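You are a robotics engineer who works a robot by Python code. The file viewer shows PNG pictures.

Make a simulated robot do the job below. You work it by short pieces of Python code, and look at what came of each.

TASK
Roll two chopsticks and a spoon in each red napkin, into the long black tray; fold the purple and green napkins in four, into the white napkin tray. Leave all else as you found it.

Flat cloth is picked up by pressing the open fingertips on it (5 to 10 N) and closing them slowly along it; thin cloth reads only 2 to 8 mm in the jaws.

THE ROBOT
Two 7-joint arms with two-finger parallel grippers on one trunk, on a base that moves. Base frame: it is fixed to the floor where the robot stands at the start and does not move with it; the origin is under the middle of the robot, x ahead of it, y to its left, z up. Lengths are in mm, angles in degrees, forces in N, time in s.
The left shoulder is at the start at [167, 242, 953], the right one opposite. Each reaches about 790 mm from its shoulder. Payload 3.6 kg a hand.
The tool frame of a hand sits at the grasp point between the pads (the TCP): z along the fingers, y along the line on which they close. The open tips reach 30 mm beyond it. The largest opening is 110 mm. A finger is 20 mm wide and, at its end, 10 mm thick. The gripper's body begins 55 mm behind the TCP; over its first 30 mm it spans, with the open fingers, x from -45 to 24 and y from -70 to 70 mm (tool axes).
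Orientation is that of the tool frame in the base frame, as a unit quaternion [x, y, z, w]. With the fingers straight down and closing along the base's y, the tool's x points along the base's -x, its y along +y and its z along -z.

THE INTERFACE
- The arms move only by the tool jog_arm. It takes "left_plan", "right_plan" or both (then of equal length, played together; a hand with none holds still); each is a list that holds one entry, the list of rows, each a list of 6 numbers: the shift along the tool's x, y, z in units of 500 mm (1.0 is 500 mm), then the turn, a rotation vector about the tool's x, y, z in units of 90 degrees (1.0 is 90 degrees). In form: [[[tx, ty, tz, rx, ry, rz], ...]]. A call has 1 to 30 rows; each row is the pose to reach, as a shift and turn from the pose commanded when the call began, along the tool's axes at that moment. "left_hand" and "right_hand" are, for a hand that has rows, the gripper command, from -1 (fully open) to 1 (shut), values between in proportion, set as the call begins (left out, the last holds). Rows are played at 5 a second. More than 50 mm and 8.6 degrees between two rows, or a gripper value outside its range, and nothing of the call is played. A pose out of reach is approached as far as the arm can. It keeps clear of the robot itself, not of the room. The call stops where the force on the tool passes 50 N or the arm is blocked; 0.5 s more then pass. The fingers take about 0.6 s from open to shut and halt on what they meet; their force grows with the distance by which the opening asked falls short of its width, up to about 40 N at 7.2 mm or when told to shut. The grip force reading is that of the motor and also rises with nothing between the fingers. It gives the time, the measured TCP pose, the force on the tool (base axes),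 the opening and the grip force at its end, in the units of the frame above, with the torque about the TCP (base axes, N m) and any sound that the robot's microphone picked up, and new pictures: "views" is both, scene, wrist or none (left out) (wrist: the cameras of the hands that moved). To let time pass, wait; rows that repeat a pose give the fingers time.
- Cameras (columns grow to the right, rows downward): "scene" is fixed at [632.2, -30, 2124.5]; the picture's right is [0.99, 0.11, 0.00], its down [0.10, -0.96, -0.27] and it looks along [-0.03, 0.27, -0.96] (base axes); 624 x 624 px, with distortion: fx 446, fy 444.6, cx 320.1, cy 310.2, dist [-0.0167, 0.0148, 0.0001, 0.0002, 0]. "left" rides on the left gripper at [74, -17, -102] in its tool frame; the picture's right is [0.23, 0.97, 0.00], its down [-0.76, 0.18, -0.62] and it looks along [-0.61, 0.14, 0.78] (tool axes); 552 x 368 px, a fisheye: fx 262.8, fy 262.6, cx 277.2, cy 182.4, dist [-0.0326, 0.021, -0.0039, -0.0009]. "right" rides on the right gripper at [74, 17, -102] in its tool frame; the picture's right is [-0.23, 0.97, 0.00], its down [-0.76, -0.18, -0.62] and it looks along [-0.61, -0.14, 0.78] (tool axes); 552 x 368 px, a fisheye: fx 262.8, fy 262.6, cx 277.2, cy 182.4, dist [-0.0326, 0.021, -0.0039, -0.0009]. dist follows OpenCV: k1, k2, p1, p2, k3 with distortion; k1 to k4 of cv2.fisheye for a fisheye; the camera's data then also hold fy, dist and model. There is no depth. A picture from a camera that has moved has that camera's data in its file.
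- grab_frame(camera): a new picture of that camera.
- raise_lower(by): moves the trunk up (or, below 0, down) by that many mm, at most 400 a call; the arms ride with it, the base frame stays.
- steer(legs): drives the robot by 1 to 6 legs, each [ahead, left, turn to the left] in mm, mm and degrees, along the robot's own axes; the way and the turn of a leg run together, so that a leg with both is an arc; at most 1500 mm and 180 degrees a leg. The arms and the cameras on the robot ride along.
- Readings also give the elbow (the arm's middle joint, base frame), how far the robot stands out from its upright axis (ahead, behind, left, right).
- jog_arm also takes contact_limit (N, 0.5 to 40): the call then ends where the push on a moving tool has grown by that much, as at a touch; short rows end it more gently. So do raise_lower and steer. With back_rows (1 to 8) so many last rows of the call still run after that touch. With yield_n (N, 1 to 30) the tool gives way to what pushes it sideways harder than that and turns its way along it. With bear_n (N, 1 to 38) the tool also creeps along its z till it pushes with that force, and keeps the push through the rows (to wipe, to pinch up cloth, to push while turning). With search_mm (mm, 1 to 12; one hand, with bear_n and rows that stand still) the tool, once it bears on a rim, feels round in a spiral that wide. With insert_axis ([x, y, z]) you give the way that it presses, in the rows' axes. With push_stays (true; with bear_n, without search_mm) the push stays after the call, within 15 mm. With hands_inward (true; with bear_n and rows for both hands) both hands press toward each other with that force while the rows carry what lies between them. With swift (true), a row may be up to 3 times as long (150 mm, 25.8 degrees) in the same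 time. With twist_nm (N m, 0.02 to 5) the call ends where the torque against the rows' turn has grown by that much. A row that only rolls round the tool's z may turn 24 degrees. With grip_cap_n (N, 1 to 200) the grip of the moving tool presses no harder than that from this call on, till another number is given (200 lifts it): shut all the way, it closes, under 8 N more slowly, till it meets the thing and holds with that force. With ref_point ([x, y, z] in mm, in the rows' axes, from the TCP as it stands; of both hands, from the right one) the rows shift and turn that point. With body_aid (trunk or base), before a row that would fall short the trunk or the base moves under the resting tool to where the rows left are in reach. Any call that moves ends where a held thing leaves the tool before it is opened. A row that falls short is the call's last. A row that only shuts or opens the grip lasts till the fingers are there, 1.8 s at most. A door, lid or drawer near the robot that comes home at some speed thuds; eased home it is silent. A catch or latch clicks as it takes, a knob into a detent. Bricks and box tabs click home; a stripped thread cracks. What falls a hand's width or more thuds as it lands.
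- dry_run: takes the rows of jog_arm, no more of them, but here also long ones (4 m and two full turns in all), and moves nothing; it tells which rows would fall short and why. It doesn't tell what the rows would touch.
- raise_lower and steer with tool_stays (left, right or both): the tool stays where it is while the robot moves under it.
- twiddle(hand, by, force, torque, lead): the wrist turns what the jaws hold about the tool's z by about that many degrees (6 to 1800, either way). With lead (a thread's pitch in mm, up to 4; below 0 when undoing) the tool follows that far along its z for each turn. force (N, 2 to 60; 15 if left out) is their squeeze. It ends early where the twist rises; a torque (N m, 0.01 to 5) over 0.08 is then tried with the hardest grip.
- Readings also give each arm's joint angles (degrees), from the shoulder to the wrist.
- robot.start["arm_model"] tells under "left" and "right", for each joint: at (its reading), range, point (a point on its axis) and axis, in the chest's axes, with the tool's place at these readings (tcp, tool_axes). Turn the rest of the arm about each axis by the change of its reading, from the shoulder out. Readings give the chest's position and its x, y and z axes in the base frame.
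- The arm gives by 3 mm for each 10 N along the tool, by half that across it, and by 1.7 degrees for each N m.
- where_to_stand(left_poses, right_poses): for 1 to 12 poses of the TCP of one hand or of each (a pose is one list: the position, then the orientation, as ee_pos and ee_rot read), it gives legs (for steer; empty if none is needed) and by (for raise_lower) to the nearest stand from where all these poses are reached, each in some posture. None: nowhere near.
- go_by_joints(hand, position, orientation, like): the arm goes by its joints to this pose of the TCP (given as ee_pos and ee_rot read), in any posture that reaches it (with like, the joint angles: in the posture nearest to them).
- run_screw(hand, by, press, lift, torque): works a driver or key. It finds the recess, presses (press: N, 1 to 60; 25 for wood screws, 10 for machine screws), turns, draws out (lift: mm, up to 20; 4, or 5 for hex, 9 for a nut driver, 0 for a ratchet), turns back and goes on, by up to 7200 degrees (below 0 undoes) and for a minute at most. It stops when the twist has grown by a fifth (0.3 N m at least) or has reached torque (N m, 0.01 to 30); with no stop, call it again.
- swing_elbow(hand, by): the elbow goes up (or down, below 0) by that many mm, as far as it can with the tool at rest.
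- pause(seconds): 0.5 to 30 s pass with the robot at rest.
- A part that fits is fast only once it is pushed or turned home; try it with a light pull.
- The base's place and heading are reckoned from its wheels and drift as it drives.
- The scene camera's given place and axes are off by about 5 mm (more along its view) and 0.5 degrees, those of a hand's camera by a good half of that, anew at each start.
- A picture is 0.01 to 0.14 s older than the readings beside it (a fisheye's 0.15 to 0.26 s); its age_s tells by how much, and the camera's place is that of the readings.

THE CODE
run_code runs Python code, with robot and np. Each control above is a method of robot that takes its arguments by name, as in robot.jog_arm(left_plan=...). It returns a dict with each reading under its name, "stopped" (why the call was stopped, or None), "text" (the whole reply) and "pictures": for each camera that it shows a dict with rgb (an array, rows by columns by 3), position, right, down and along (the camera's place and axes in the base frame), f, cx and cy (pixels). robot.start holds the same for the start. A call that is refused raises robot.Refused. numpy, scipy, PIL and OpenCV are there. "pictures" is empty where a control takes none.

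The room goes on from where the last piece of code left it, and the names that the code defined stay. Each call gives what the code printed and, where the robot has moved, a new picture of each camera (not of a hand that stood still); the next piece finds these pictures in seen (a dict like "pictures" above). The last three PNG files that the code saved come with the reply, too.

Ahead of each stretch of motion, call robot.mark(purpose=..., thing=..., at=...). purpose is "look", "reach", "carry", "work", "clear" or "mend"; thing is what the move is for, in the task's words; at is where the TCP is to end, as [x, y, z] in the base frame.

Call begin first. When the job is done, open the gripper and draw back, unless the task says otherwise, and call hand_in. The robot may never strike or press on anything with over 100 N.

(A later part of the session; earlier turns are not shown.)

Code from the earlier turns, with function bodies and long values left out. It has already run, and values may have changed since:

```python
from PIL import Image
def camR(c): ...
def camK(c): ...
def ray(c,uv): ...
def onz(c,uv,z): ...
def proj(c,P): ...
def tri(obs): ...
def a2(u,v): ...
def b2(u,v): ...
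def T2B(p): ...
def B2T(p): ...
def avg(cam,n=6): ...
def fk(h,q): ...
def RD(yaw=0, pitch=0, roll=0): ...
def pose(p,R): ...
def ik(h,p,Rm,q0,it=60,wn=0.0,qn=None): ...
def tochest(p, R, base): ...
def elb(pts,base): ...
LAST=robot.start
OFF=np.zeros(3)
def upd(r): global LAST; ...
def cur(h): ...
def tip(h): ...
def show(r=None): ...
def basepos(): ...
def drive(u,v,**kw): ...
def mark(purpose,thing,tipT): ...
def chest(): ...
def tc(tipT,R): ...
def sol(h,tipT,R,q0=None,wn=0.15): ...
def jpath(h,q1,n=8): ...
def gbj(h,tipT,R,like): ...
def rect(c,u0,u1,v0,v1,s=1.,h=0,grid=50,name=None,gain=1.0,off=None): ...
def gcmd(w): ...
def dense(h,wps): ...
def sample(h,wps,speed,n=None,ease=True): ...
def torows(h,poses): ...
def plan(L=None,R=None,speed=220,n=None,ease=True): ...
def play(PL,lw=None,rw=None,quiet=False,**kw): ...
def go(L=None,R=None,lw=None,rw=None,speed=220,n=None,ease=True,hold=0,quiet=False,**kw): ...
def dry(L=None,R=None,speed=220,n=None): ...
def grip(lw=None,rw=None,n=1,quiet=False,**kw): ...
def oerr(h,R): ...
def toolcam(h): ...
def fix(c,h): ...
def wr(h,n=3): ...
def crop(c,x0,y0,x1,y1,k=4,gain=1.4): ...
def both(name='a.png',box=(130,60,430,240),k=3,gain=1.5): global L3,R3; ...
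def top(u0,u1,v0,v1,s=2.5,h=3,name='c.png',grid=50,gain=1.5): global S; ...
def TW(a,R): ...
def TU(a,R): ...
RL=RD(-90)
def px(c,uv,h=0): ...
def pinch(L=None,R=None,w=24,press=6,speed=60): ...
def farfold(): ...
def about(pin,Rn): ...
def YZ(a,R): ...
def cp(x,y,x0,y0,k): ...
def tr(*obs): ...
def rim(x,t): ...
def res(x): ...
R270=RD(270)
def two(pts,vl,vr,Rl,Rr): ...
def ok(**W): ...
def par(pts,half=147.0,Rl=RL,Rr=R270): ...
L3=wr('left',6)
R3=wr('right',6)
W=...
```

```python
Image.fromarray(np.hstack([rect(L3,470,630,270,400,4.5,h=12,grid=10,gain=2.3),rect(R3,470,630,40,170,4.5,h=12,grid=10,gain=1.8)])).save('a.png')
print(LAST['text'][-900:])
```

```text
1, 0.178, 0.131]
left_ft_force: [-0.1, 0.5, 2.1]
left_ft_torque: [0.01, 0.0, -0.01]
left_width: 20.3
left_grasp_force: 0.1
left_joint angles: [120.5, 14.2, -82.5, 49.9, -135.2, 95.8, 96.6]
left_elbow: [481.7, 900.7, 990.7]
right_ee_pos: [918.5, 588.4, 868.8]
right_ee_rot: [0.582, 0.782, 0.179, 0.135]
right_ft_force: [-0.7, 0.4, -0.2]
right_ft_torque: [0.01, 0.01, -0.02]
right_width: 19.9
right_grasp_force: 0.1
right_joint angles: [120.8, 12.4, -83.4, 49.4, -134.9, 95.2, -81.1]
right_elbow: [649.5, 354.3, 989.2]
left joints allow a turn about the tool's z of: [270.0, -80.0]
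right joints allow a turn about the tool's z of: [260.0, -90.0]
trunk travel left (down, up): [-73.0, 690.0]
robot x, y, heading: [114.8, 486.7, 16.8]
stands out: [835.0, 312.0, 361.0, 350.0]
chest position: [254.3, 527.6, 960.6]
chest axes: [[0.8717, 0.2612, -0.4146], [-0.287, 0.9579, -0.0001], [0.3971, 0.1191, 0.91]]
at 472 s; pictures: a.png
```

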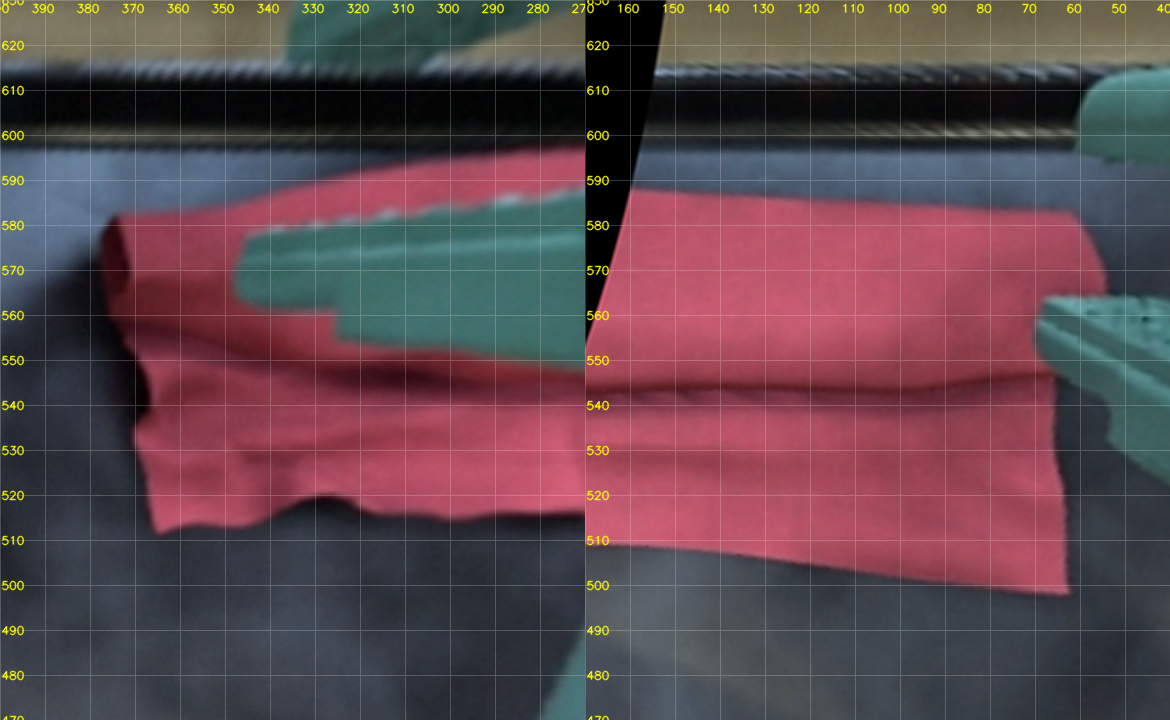

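```python
mark('work','red napkin roll',[550,218,18])
Rl28,Rr28=TW(28,RL),TW(28,R270)
W=dict(L=[([585,337,34],Rl28)],R=[([582,100,34],Rr28)])
if ok(**W):
    go(**W,lw=0,rw=0,grip_cap_n=10,speed=70,hold=1,quiet=True)
    go(L=[([585,337,24],Rl28)],R=[([582,100,25],Rr28)],speed=30,contact_limit=2)
    grip(lw=0,rw=0,n=5,bear_n=2)
    both('a.png',box=(130,0,430,220),k=3,gain=1.8)
```

```text
3 every row is in reach
t 474.3 stopped: None
  left tip [586.7 336.3  25.1] w 0.1 gf 26.6 F [-0.3 -0.1  0.2] q [ 116    8  -81   40 -136   87   98]
  right tip [582.1  98.9  23.4] w 0.4 gf 31.4 F [0.8 1.6 0.2] q [ 117    6  -83   40 -136   87  -80]
t 475.7 stopped: None
  left tip [587.3 336.5  22.6] w 0.1 gf 26.5 F [ 0.   0.1 -0.4] q [ 116    7  -81   39 -136   86   98]
  right tip [584.2  98.6  20. ] w 0.4 gf 31.0 F [-0.2  0.3 -0.5] q [ 116    6  -83   40 -136   87  -80]
at 476 s; pictures: scene, right, left, a.png
```

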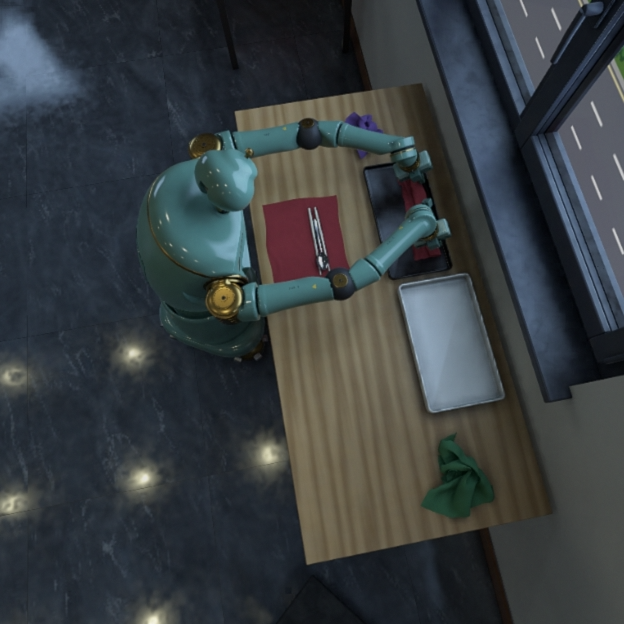

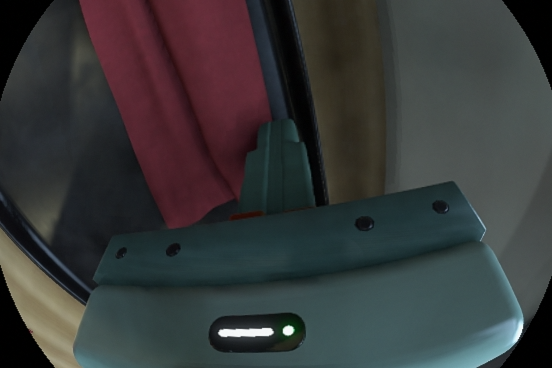

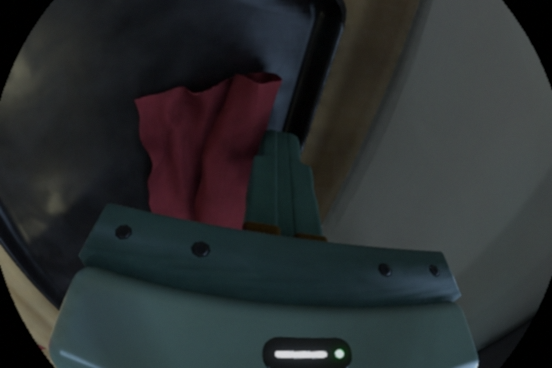

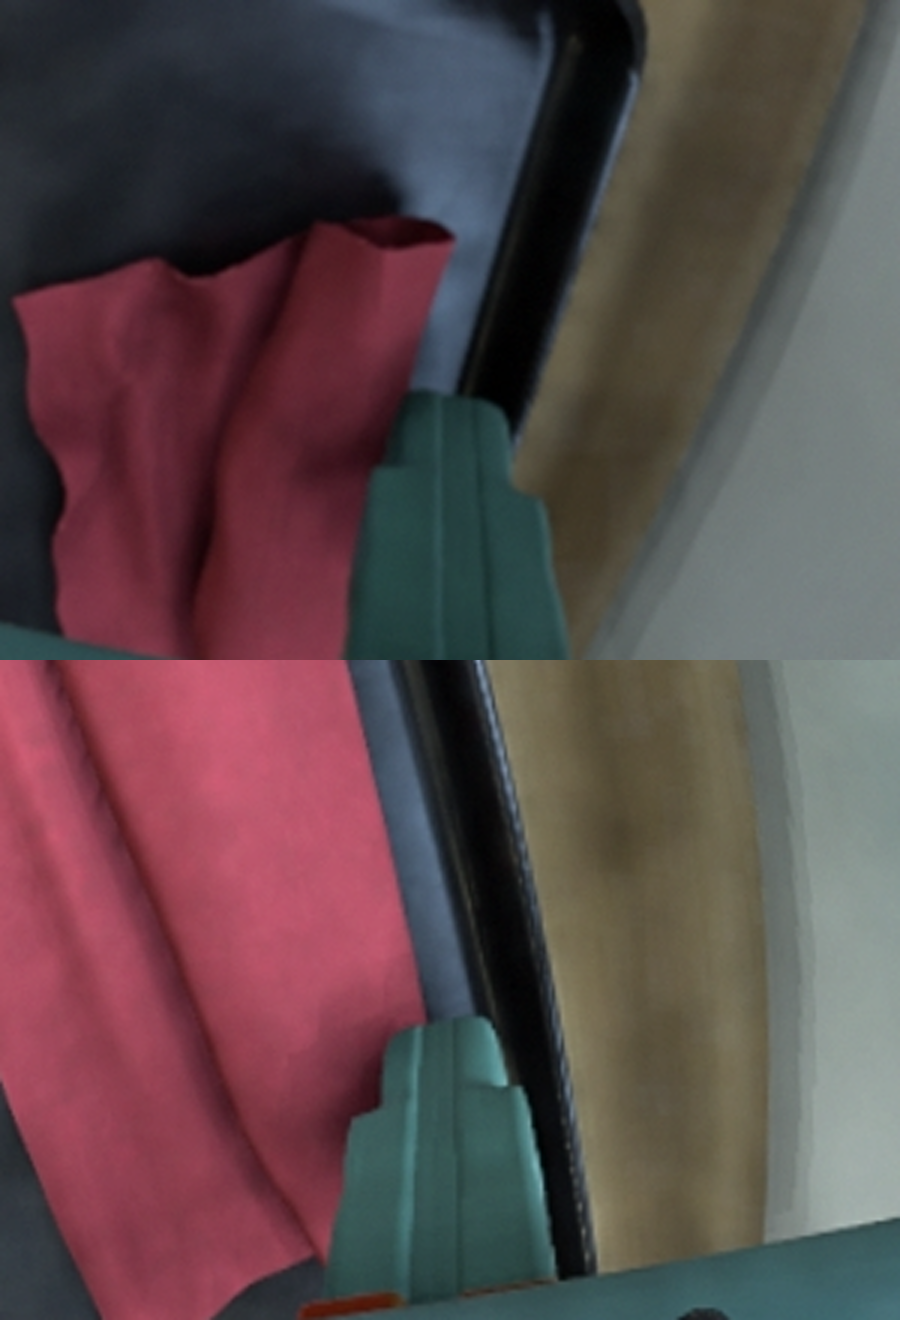

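```python
tl,tr_=tip('left'),tip('right')
go(L=[(list(tl+[-30,0,-1]),Rl28)],R=[(list(tr_+[-30,0,-1]),Rr28)],speed=18,ease=False,bear_n=2)
both('a.png',box=(130,0,430,220),k=3,gain=1.8)
Image.fromarray(np.hstack([rect(L3,470,630,270,400,4.5,h=8,grid=10,gain=2.3),rect(R3,470,630,40,170,4.5,h=8,grid=10,gain=1.8)])).save('b.png')
```

```text
t 478.1 stopped: None
  left tip [561.5 336.5  15.5] w 0.1 gf 26.4 F [0.2 0.  0. ] q [ 115   14  -83   55 -139   90  105]
  right tip [557.   99.3  14.3] w 0.4 gf 31.3 F [0.3 0.3 1. ] q [ 116   14  -84   57 -138   89  -71]
at 478 s; pictures: scene, right, left, a.png, b.png
```

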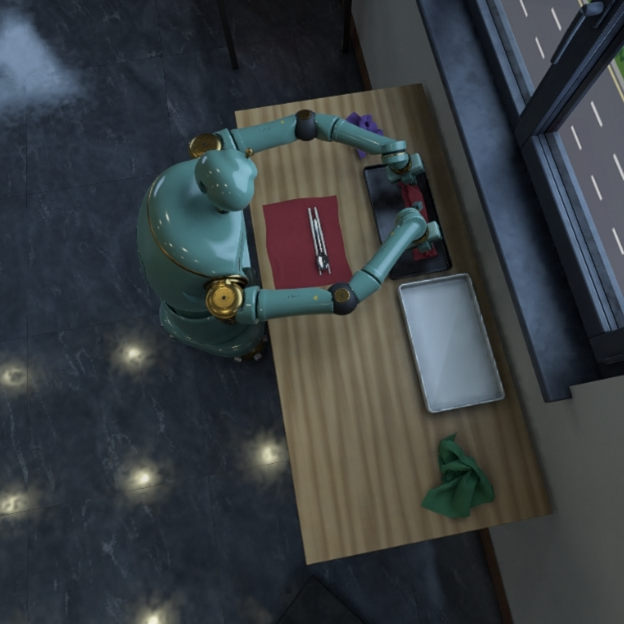

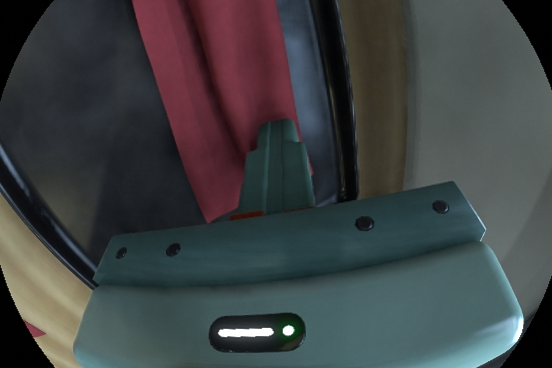

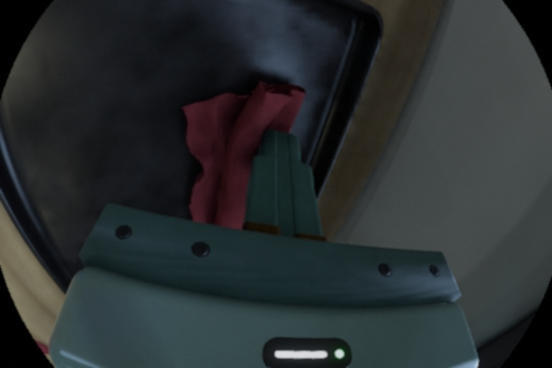

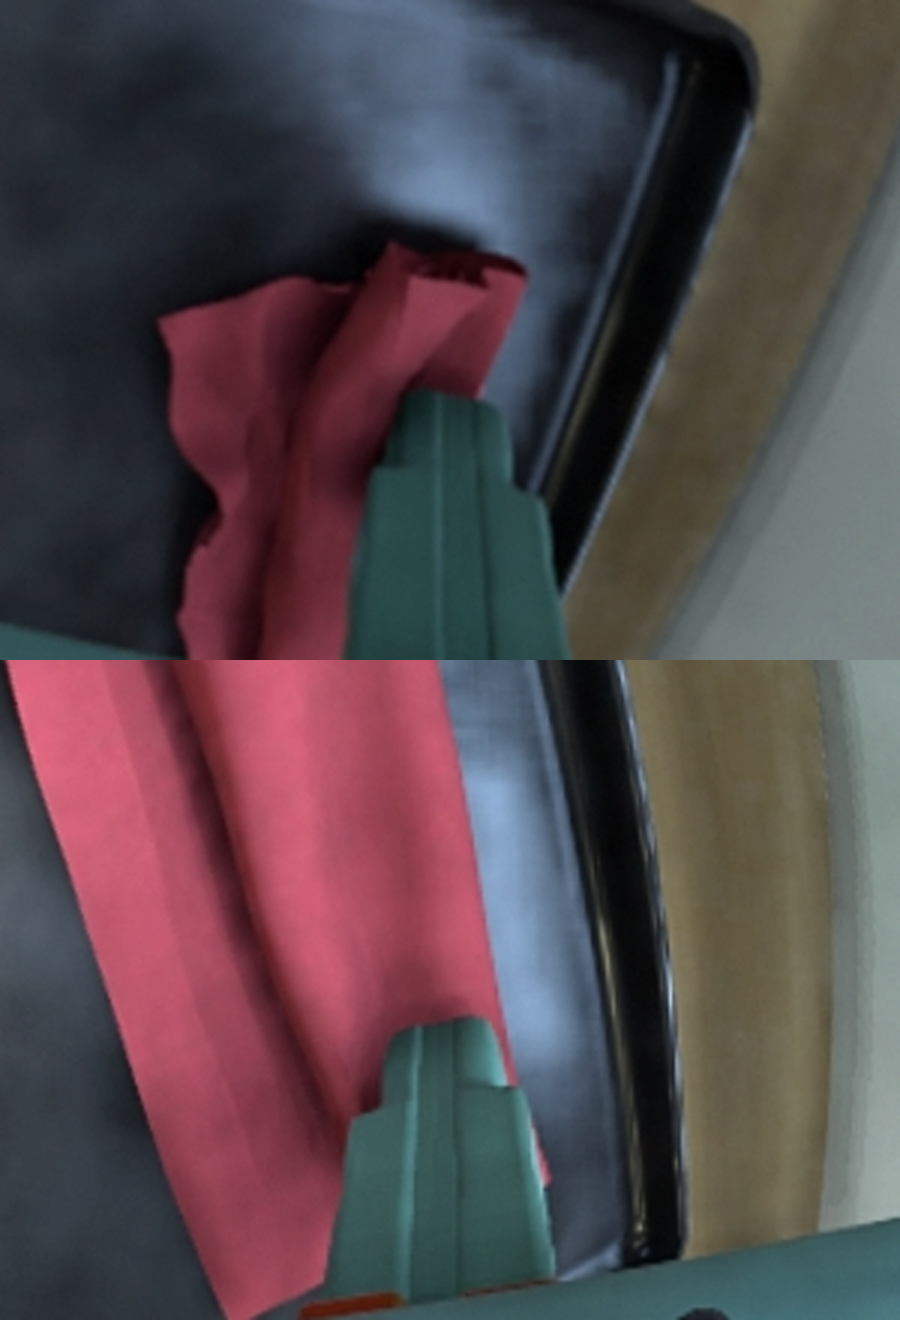

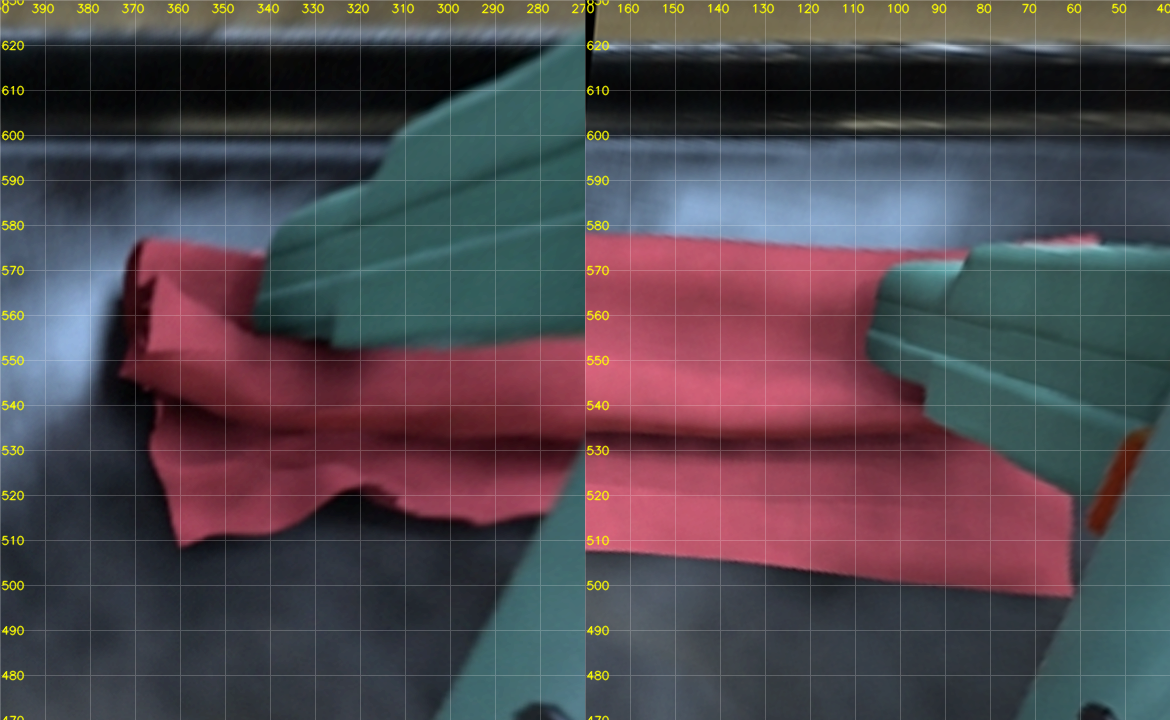

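```python
go(L=[([533,336.5,15],TW(26,RL))],R=[([529,99,14],TW(26,R270))],speed=25,ease=False)
Rl24,Rr24=TW(24,RL),TW(24,R270)
W=dict(L=[([535,336,36],Rl24),([558,334,38],Rl24),([564,334,26],Rl24)],R=[([531,99,36],Rr24),([556,99,38],Rr24),([562,99,26],Rr24)])
go(L=W['L'][:2],R=W['R'][:2],speed=70)
both('a.png',box=(130,0,430,220),k=3,gain=1.8)
Image.fromarray(np.hstack([rect(L3,470,630,270,400,4.5,h=10,grid=10,gain=2.3),rect(R3,470,630,40,170,4.5,h=10,grid=10,gain=1.8)])).save('b.png')
```

```text
t 480.4 stopped: None
  left tip [531.  336.6  14.7] w 0.1 gf 27.1 F [-0.1 -0.1  1.4] q [ 116   18  -84   65 -139   94  109]
  right tip [530.5  98.1  13.6] w 0.4 gf 30.8 F [0.1 0.1 0.9] q [ 116   18  -85   65 -138   93  -69]
t 482.1 stopped: None
  left tip [558.8 334.8  38.9] w 0.1 gf 26.5 F [-0.4  1.   0.4] q [ 119   10  -83   46 -135   95   98]
  right tip [555.3 100.9  38.4] w 0.4 gf 31.2 F [-0.3 -0.3  0.1] q [ 120   10  -85   48 -133   94  -79]
at 482 s; pictures: scene, right, left, a.png, b.png
```

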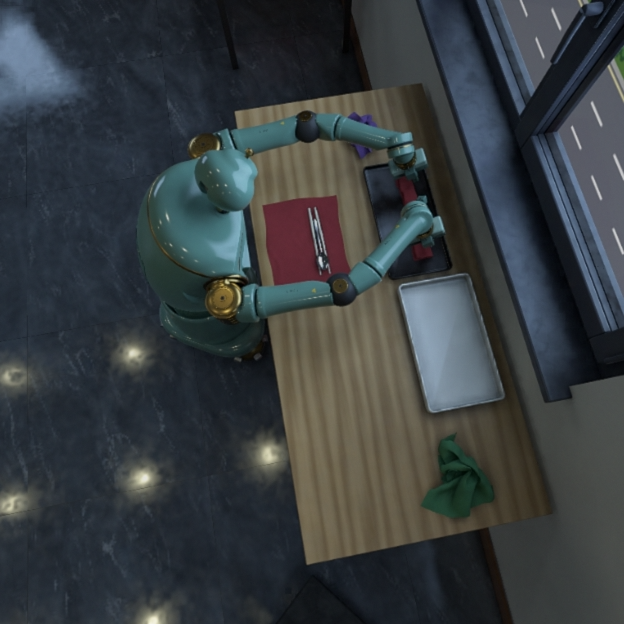

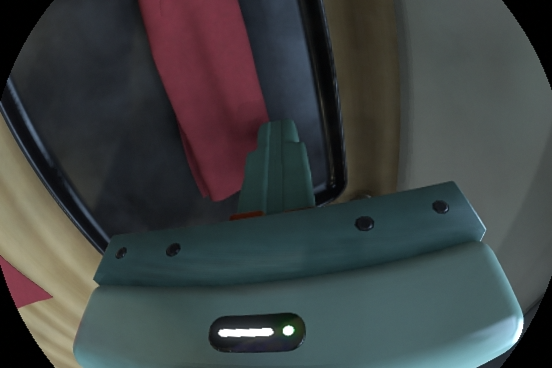

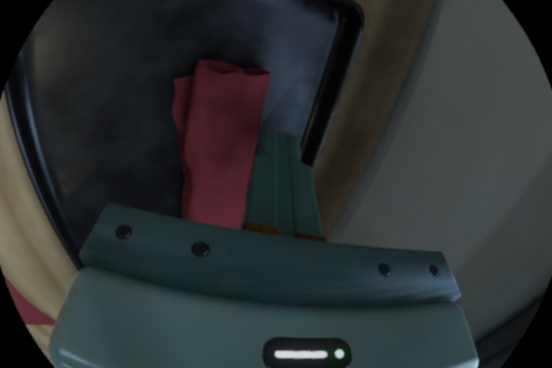

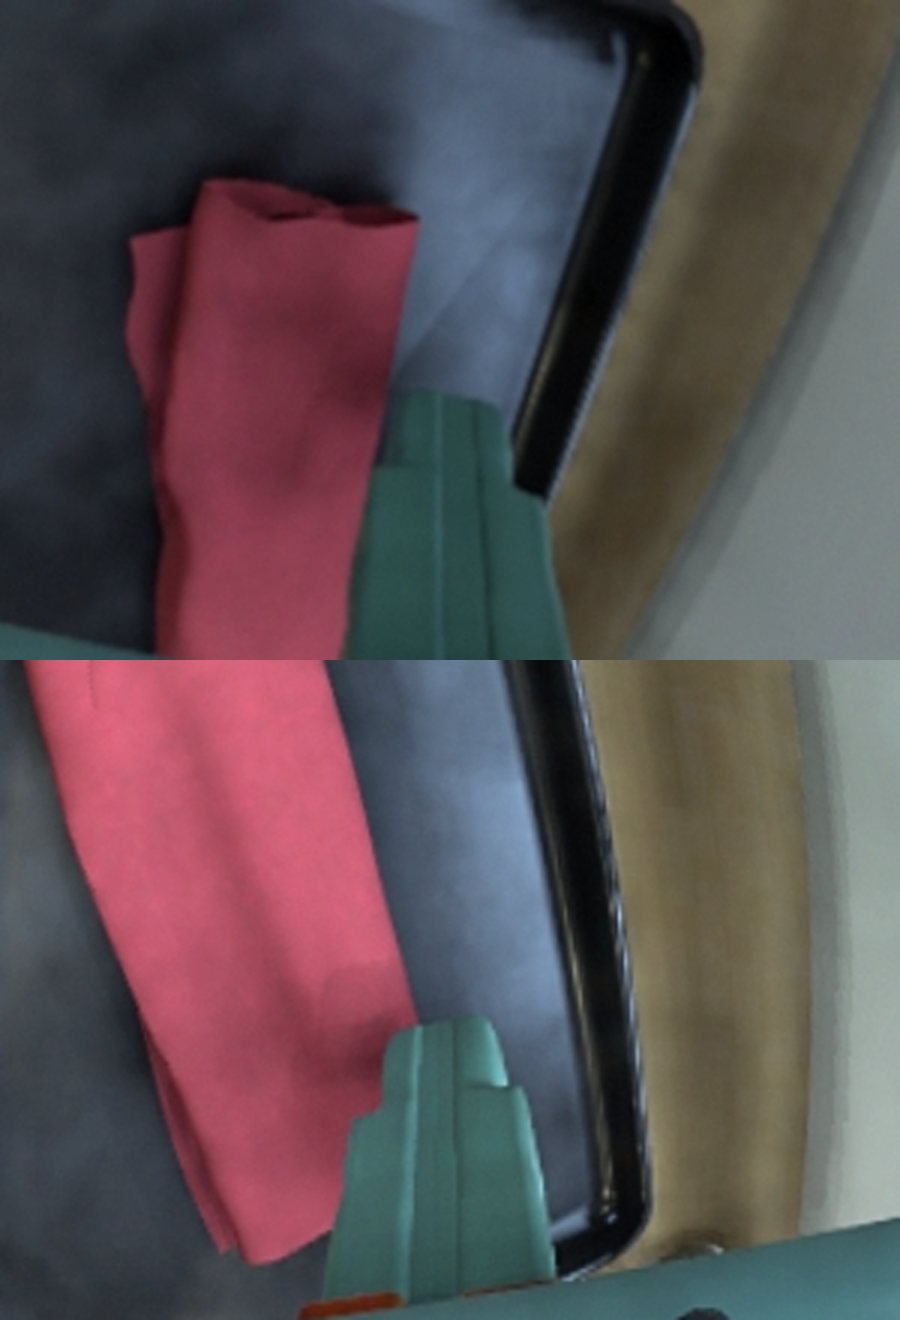

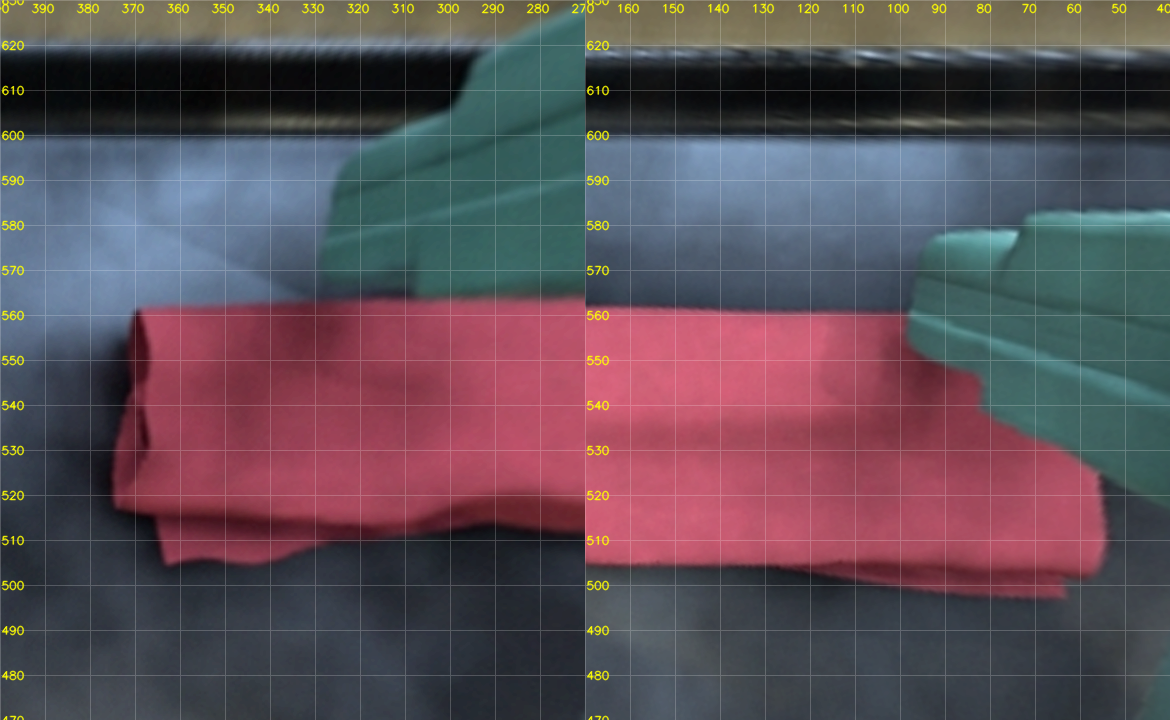

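```python
mark('reach','red napkin',[279,188,35])
W=dict(L=[([520,342,70],TW(16,RL)),([380,358,50],RL)],R=[([518,90,70],TW(16,R270)),([380,64,50],R270)])
if ok(**W):
    go(**W,lw=26,rw=26,speed=180,quiet=True)
    drive(-350,190);show();print(basepos())
    L3=wr('left',4);R3=wr('right',4)
    Image.fromarray(np.hstack([rect(L3,160,330,270,390,4.5,h=2,grid=10,gain=1.9),rect(R3,160,330,-10,110,4.5,h=2,grid=10,gain=1.5)])).save('a.png')
    top(0,680,-20,460,1.7,h=3,name='top2.png',gain=1.7)
```

```text
6 every row is in reach
t 485.6 stopped: None
  left tip [280.2 334.3  49.8] w 26.1 gf 0.0 F [-0.9  0.5 -0.4] q [ 124   28  -86   83 -125  123  104]
  right tip [281.7  45.2  48.4] w 26.0 gf 0.0 F [ 0.   0.  -0.2] q [ 125   29  -88   84 -124  122  -76]
(array([-355.8,  190.8]), np.float64(0.3999999999999986))
at 486 s; pictures: scene, right, left, a.png, top2.png
```

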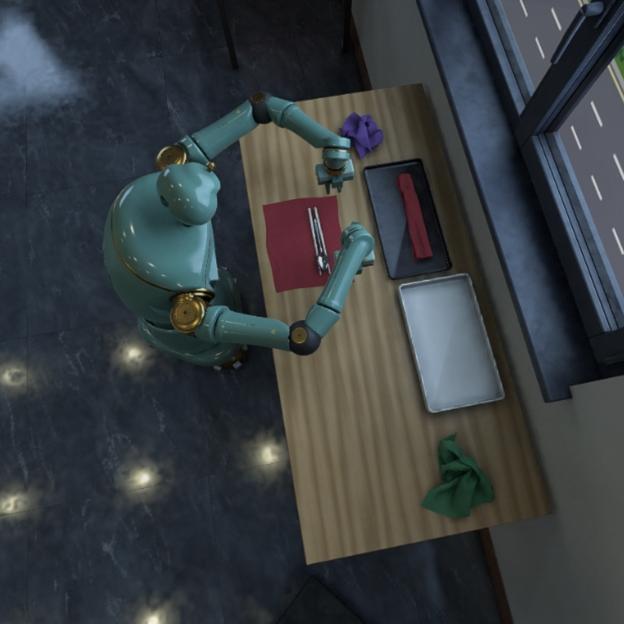

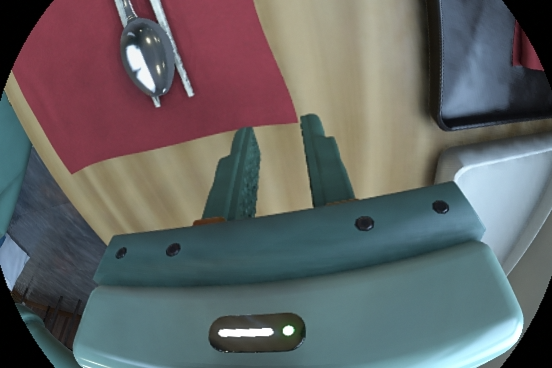

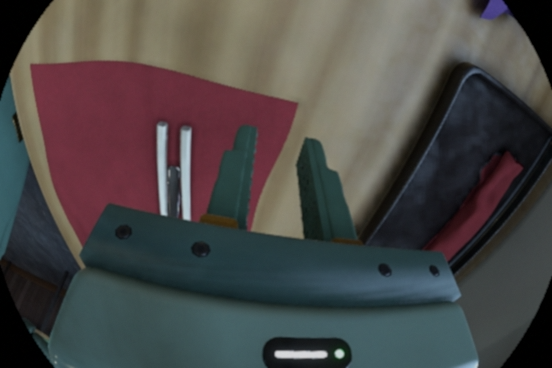

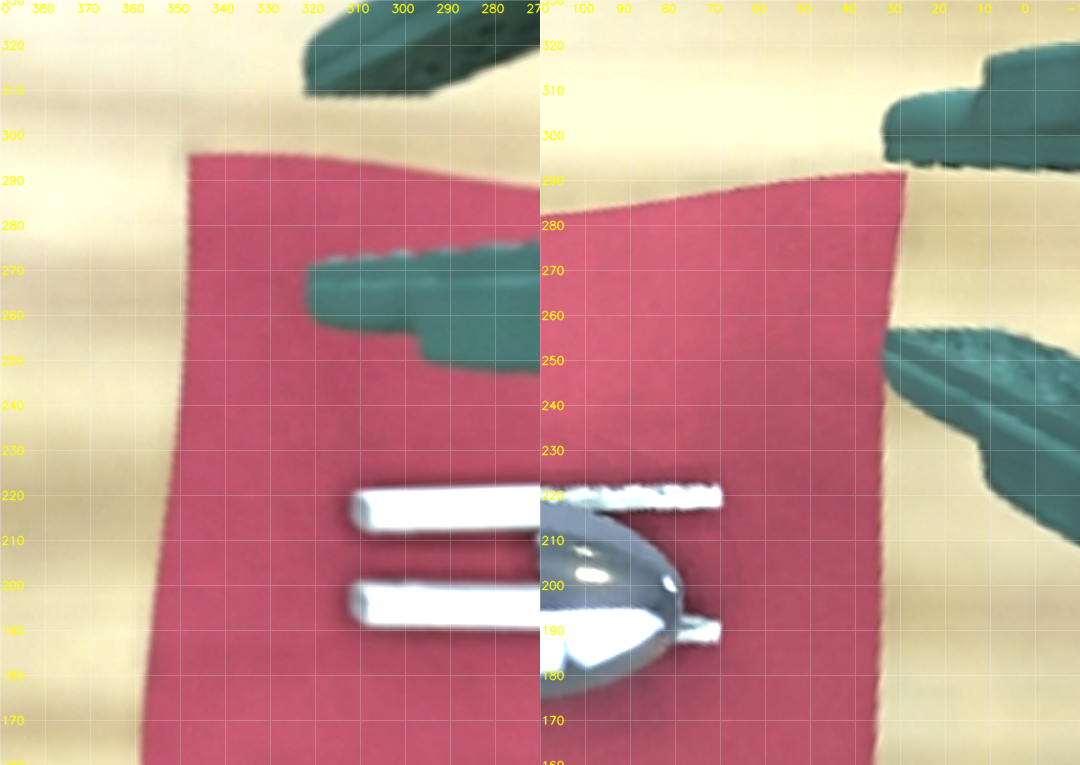

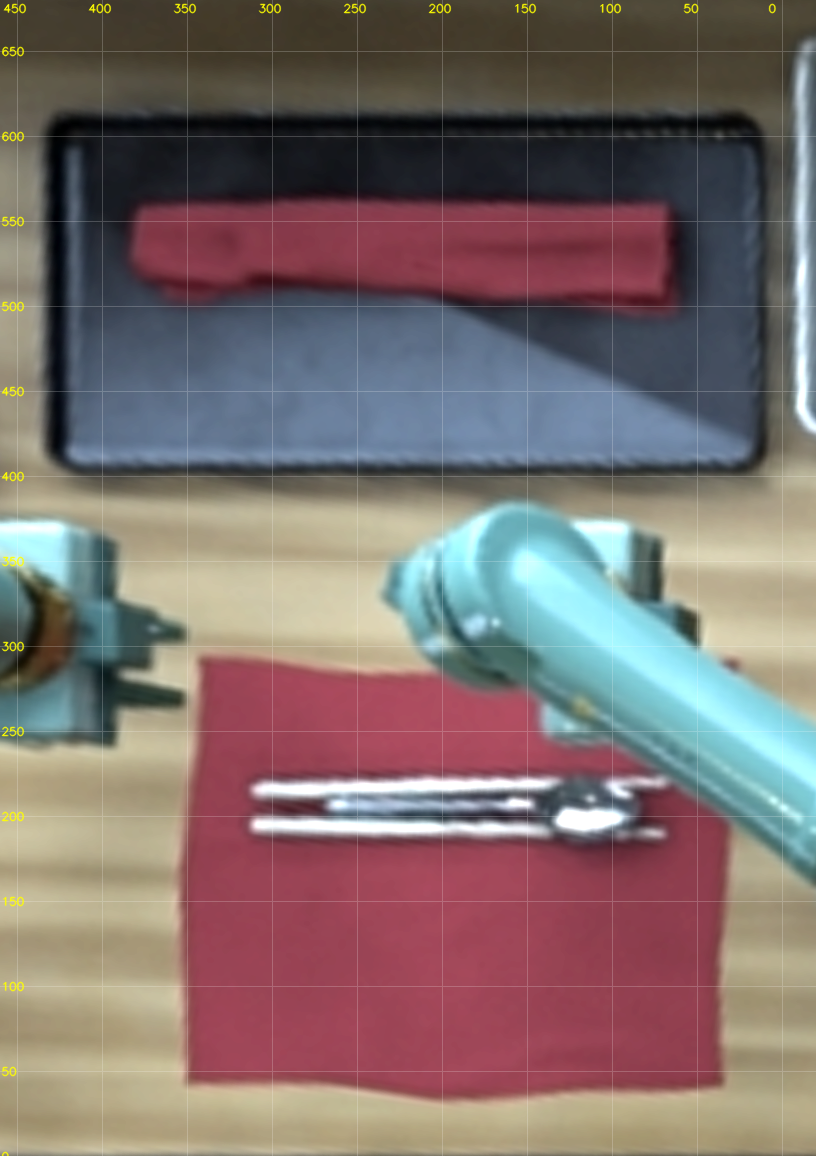

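```python
go(L=[([279,336,14],RL)],R=[([275,42,14],R270)],speed=90,quiet=True)
pinch(L=([279,336,3],RL),R=([275,42,3],R270),w=26)
mark('work','red napkin',[163,189,12])
W=dict(L=[([262,336,34],TW(5,RL)),([220,335,52],TW(14,RL)),([182,335,34],TW(23,RL)),([166,335,12],TW(28,RL))],
       R=[([258,42,34],TW(5,R270)),([217,43,52],TW(14,R270)),([180,43,34],TW(23,R270)),([163,43,12],TW(28,R270))])
if LAST['left_width']>1 and LAST['right_width']>1 and ok(**W):
    go(**W,lw=0,rw=0,grip_cap_n=20,speed=70,hold=1)
both('a.png',box=(100,0,460,240),k=3)
top(0,320,-20,420,2.5,name='top2.png')
```

```text
t 490.6 stopped: None
  left tip [278.5 334.6   1.8] w 1.9 gf 9.0 F [-0.2  0.4  5.2] q [ 118   29  -86   86 -127  118  107]
  right tip [274.1  43.3   1. ] w 2.1 gf 5.1 F [-0.3 -0.5  7.7] q [ 119   31  -87   88 -125  116  -71]
5 every row is in reach
t 494.0 stopped: None
  left tip [166.5 334.3   7.8] w 1.7 gf 21.2 F [-0.6 -0.5  0.6] q [ 117   43  -85  138 -151  117  144]
  right tip [164.3  44.9  11.5] w 1.8 gf 20.6 F [-1.  -0.3  0.6] q [ 120   44  -87  139 -149  115  -34]
at 494 s; pictures: scene, right, left, a.png, top2.png
```

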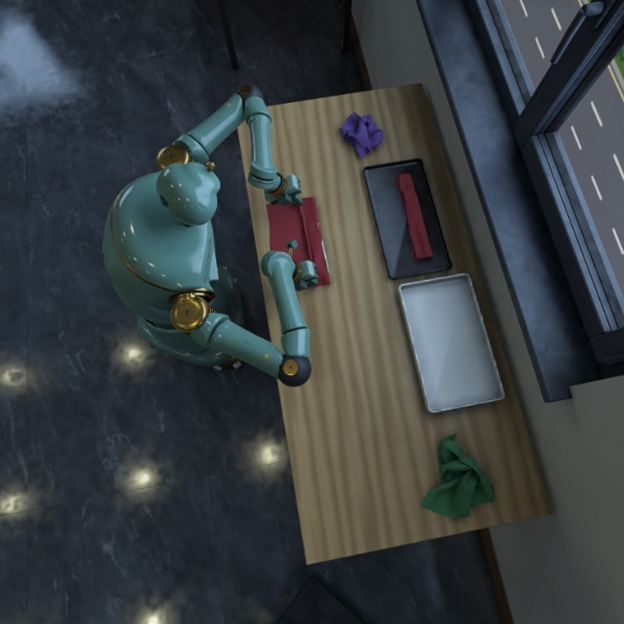

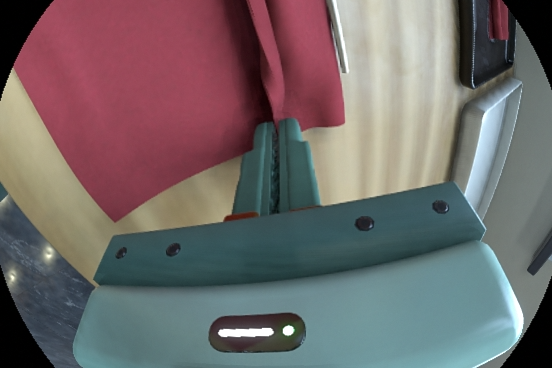

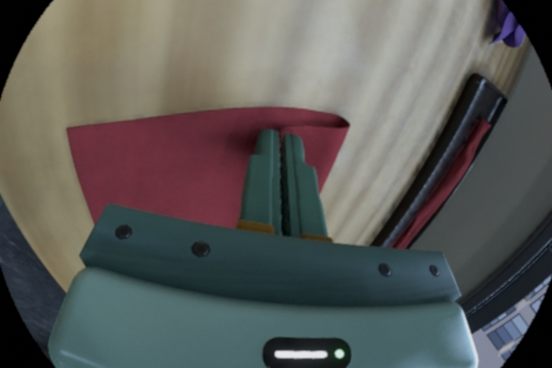

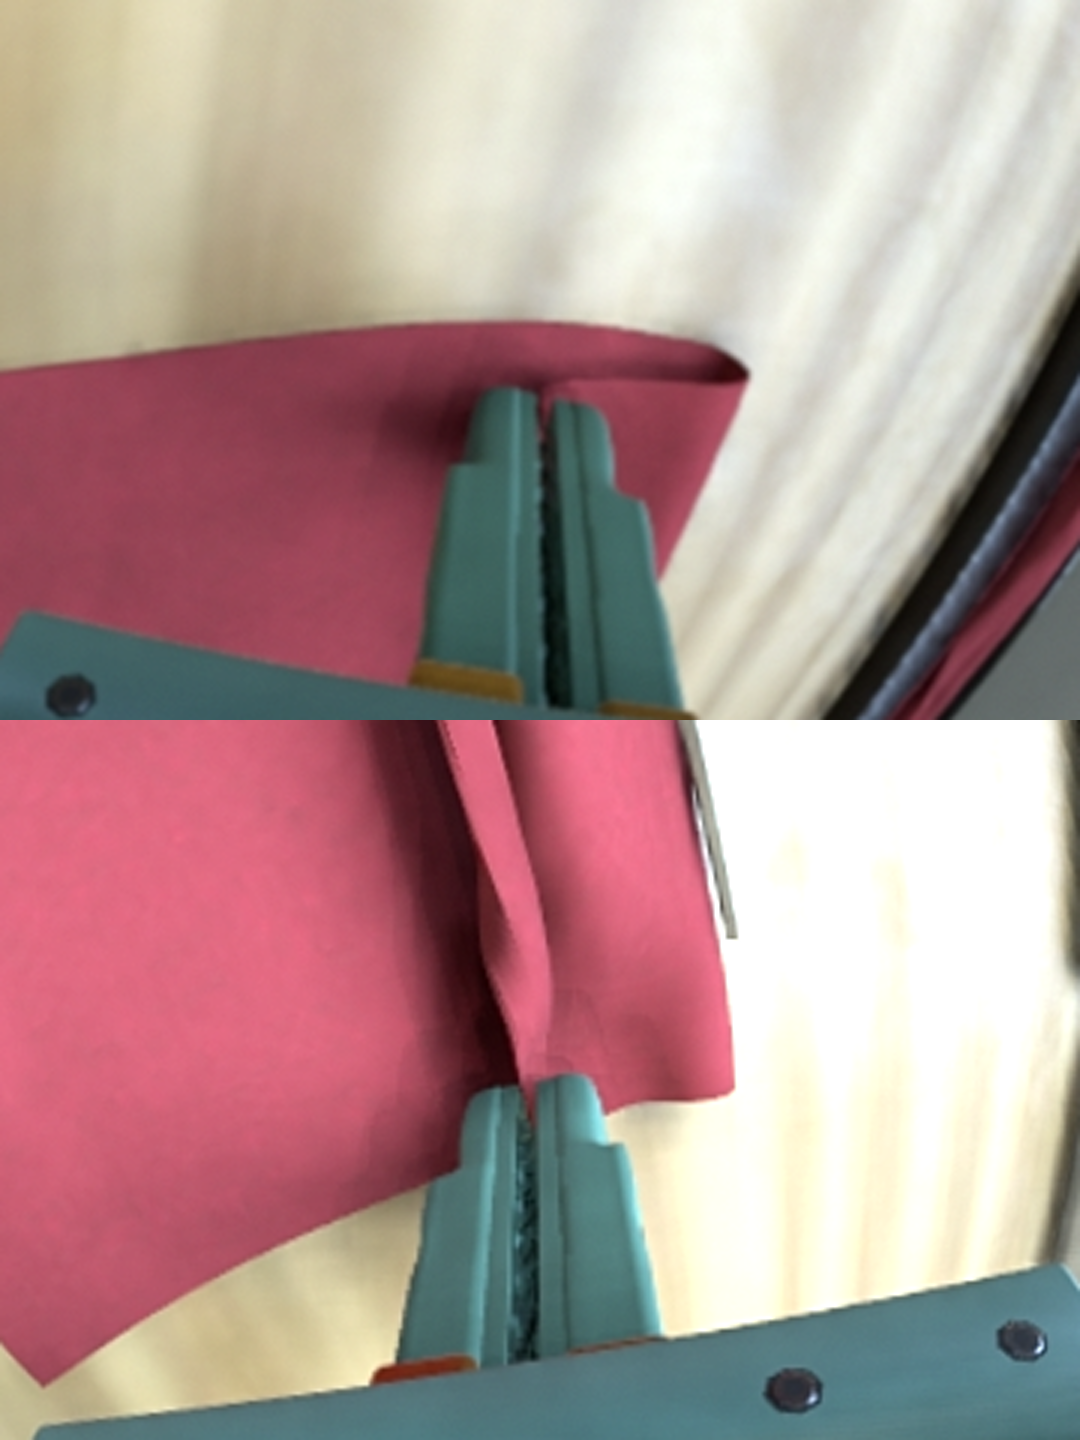

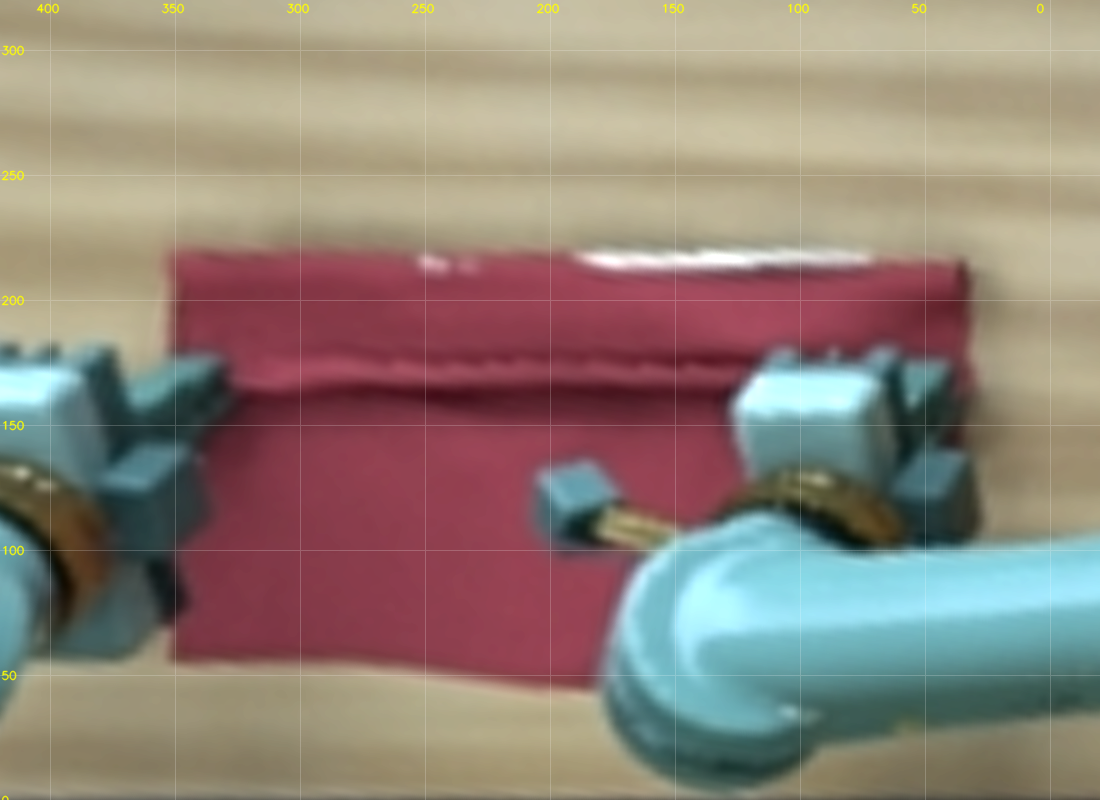

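```python
R3=wr('right',6)
Image.fromarray(crop(R3,270,0,390,140,k=7,gain=1.15)).save('a.png')
top(140,260,10,370,3.5,name='top2.png',gain=1.2,grid=20)
```

```text
at 494 s; pictures: a.png, top2.png
```

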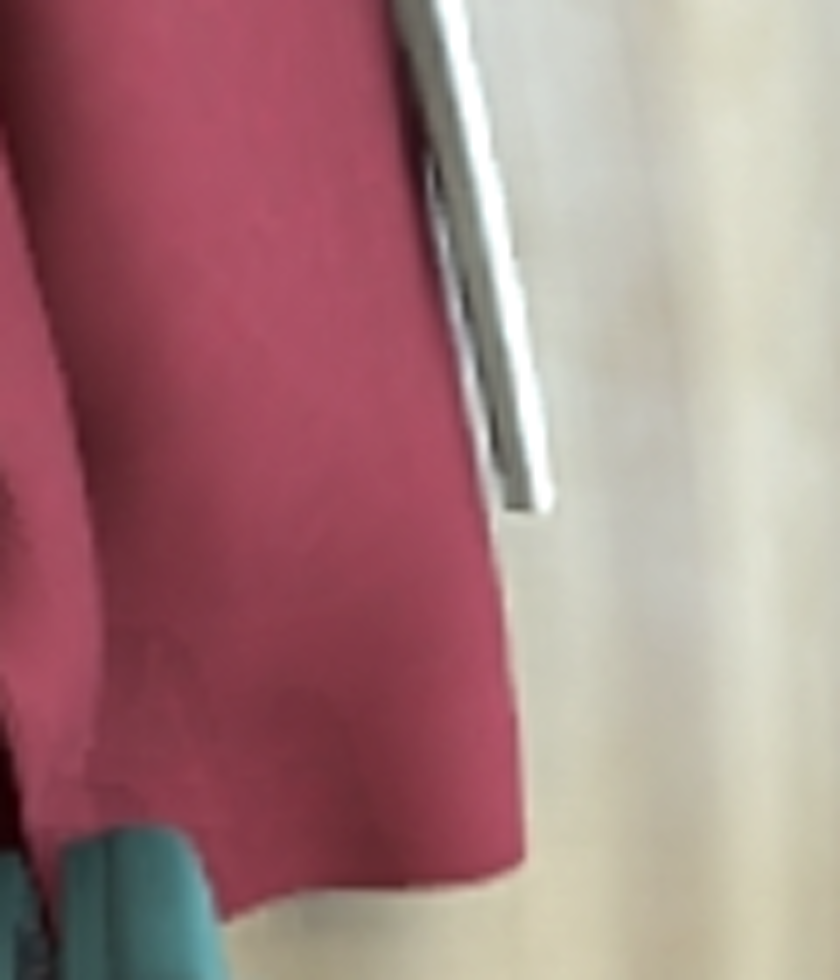

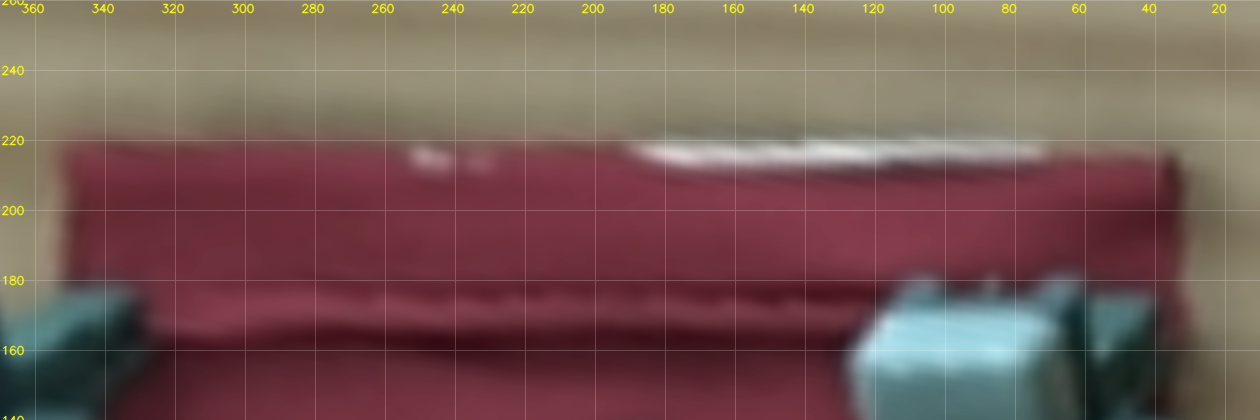

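```python
mark('mend','red napkin',[272,189,12])
W=dict(L=[([184,335,32],TW(23,RL)),([220,335,46],TW(14,RL)),([256,335,32],TW(5,RL)),([276,335,10],RL)],
       R=[([182,43,32],TW(23,R270)),([217,43,46],TW(14,R270)),([252,43,32],TW(5,R270)),([272,43,10],R270)])
if ok(**W):
    go(**W,speed=60,hold=1)
both('a.png',box=(80,0,400,200),k=3)
top(120,320,10,370,3.2,name='top2.png',gain=1.3,grid=20)
```

```text
5 every row is in reach
t 497.4 stopped: None
  left tip [276.4 336.1  10.6] w 1.7 gf 20.7 F [-0.2 -2.7  0.4] q [ 119   30  -86   87 -127  119  107]
  right tip [272.8  40.    6.9] w 1.8 gf 20.9 F [0.6 2.3 2.7] q [ 121   31  -89   89 -123  116  -70]
at 497 s; pictures: scene, right, left, a.png, top2.png
```

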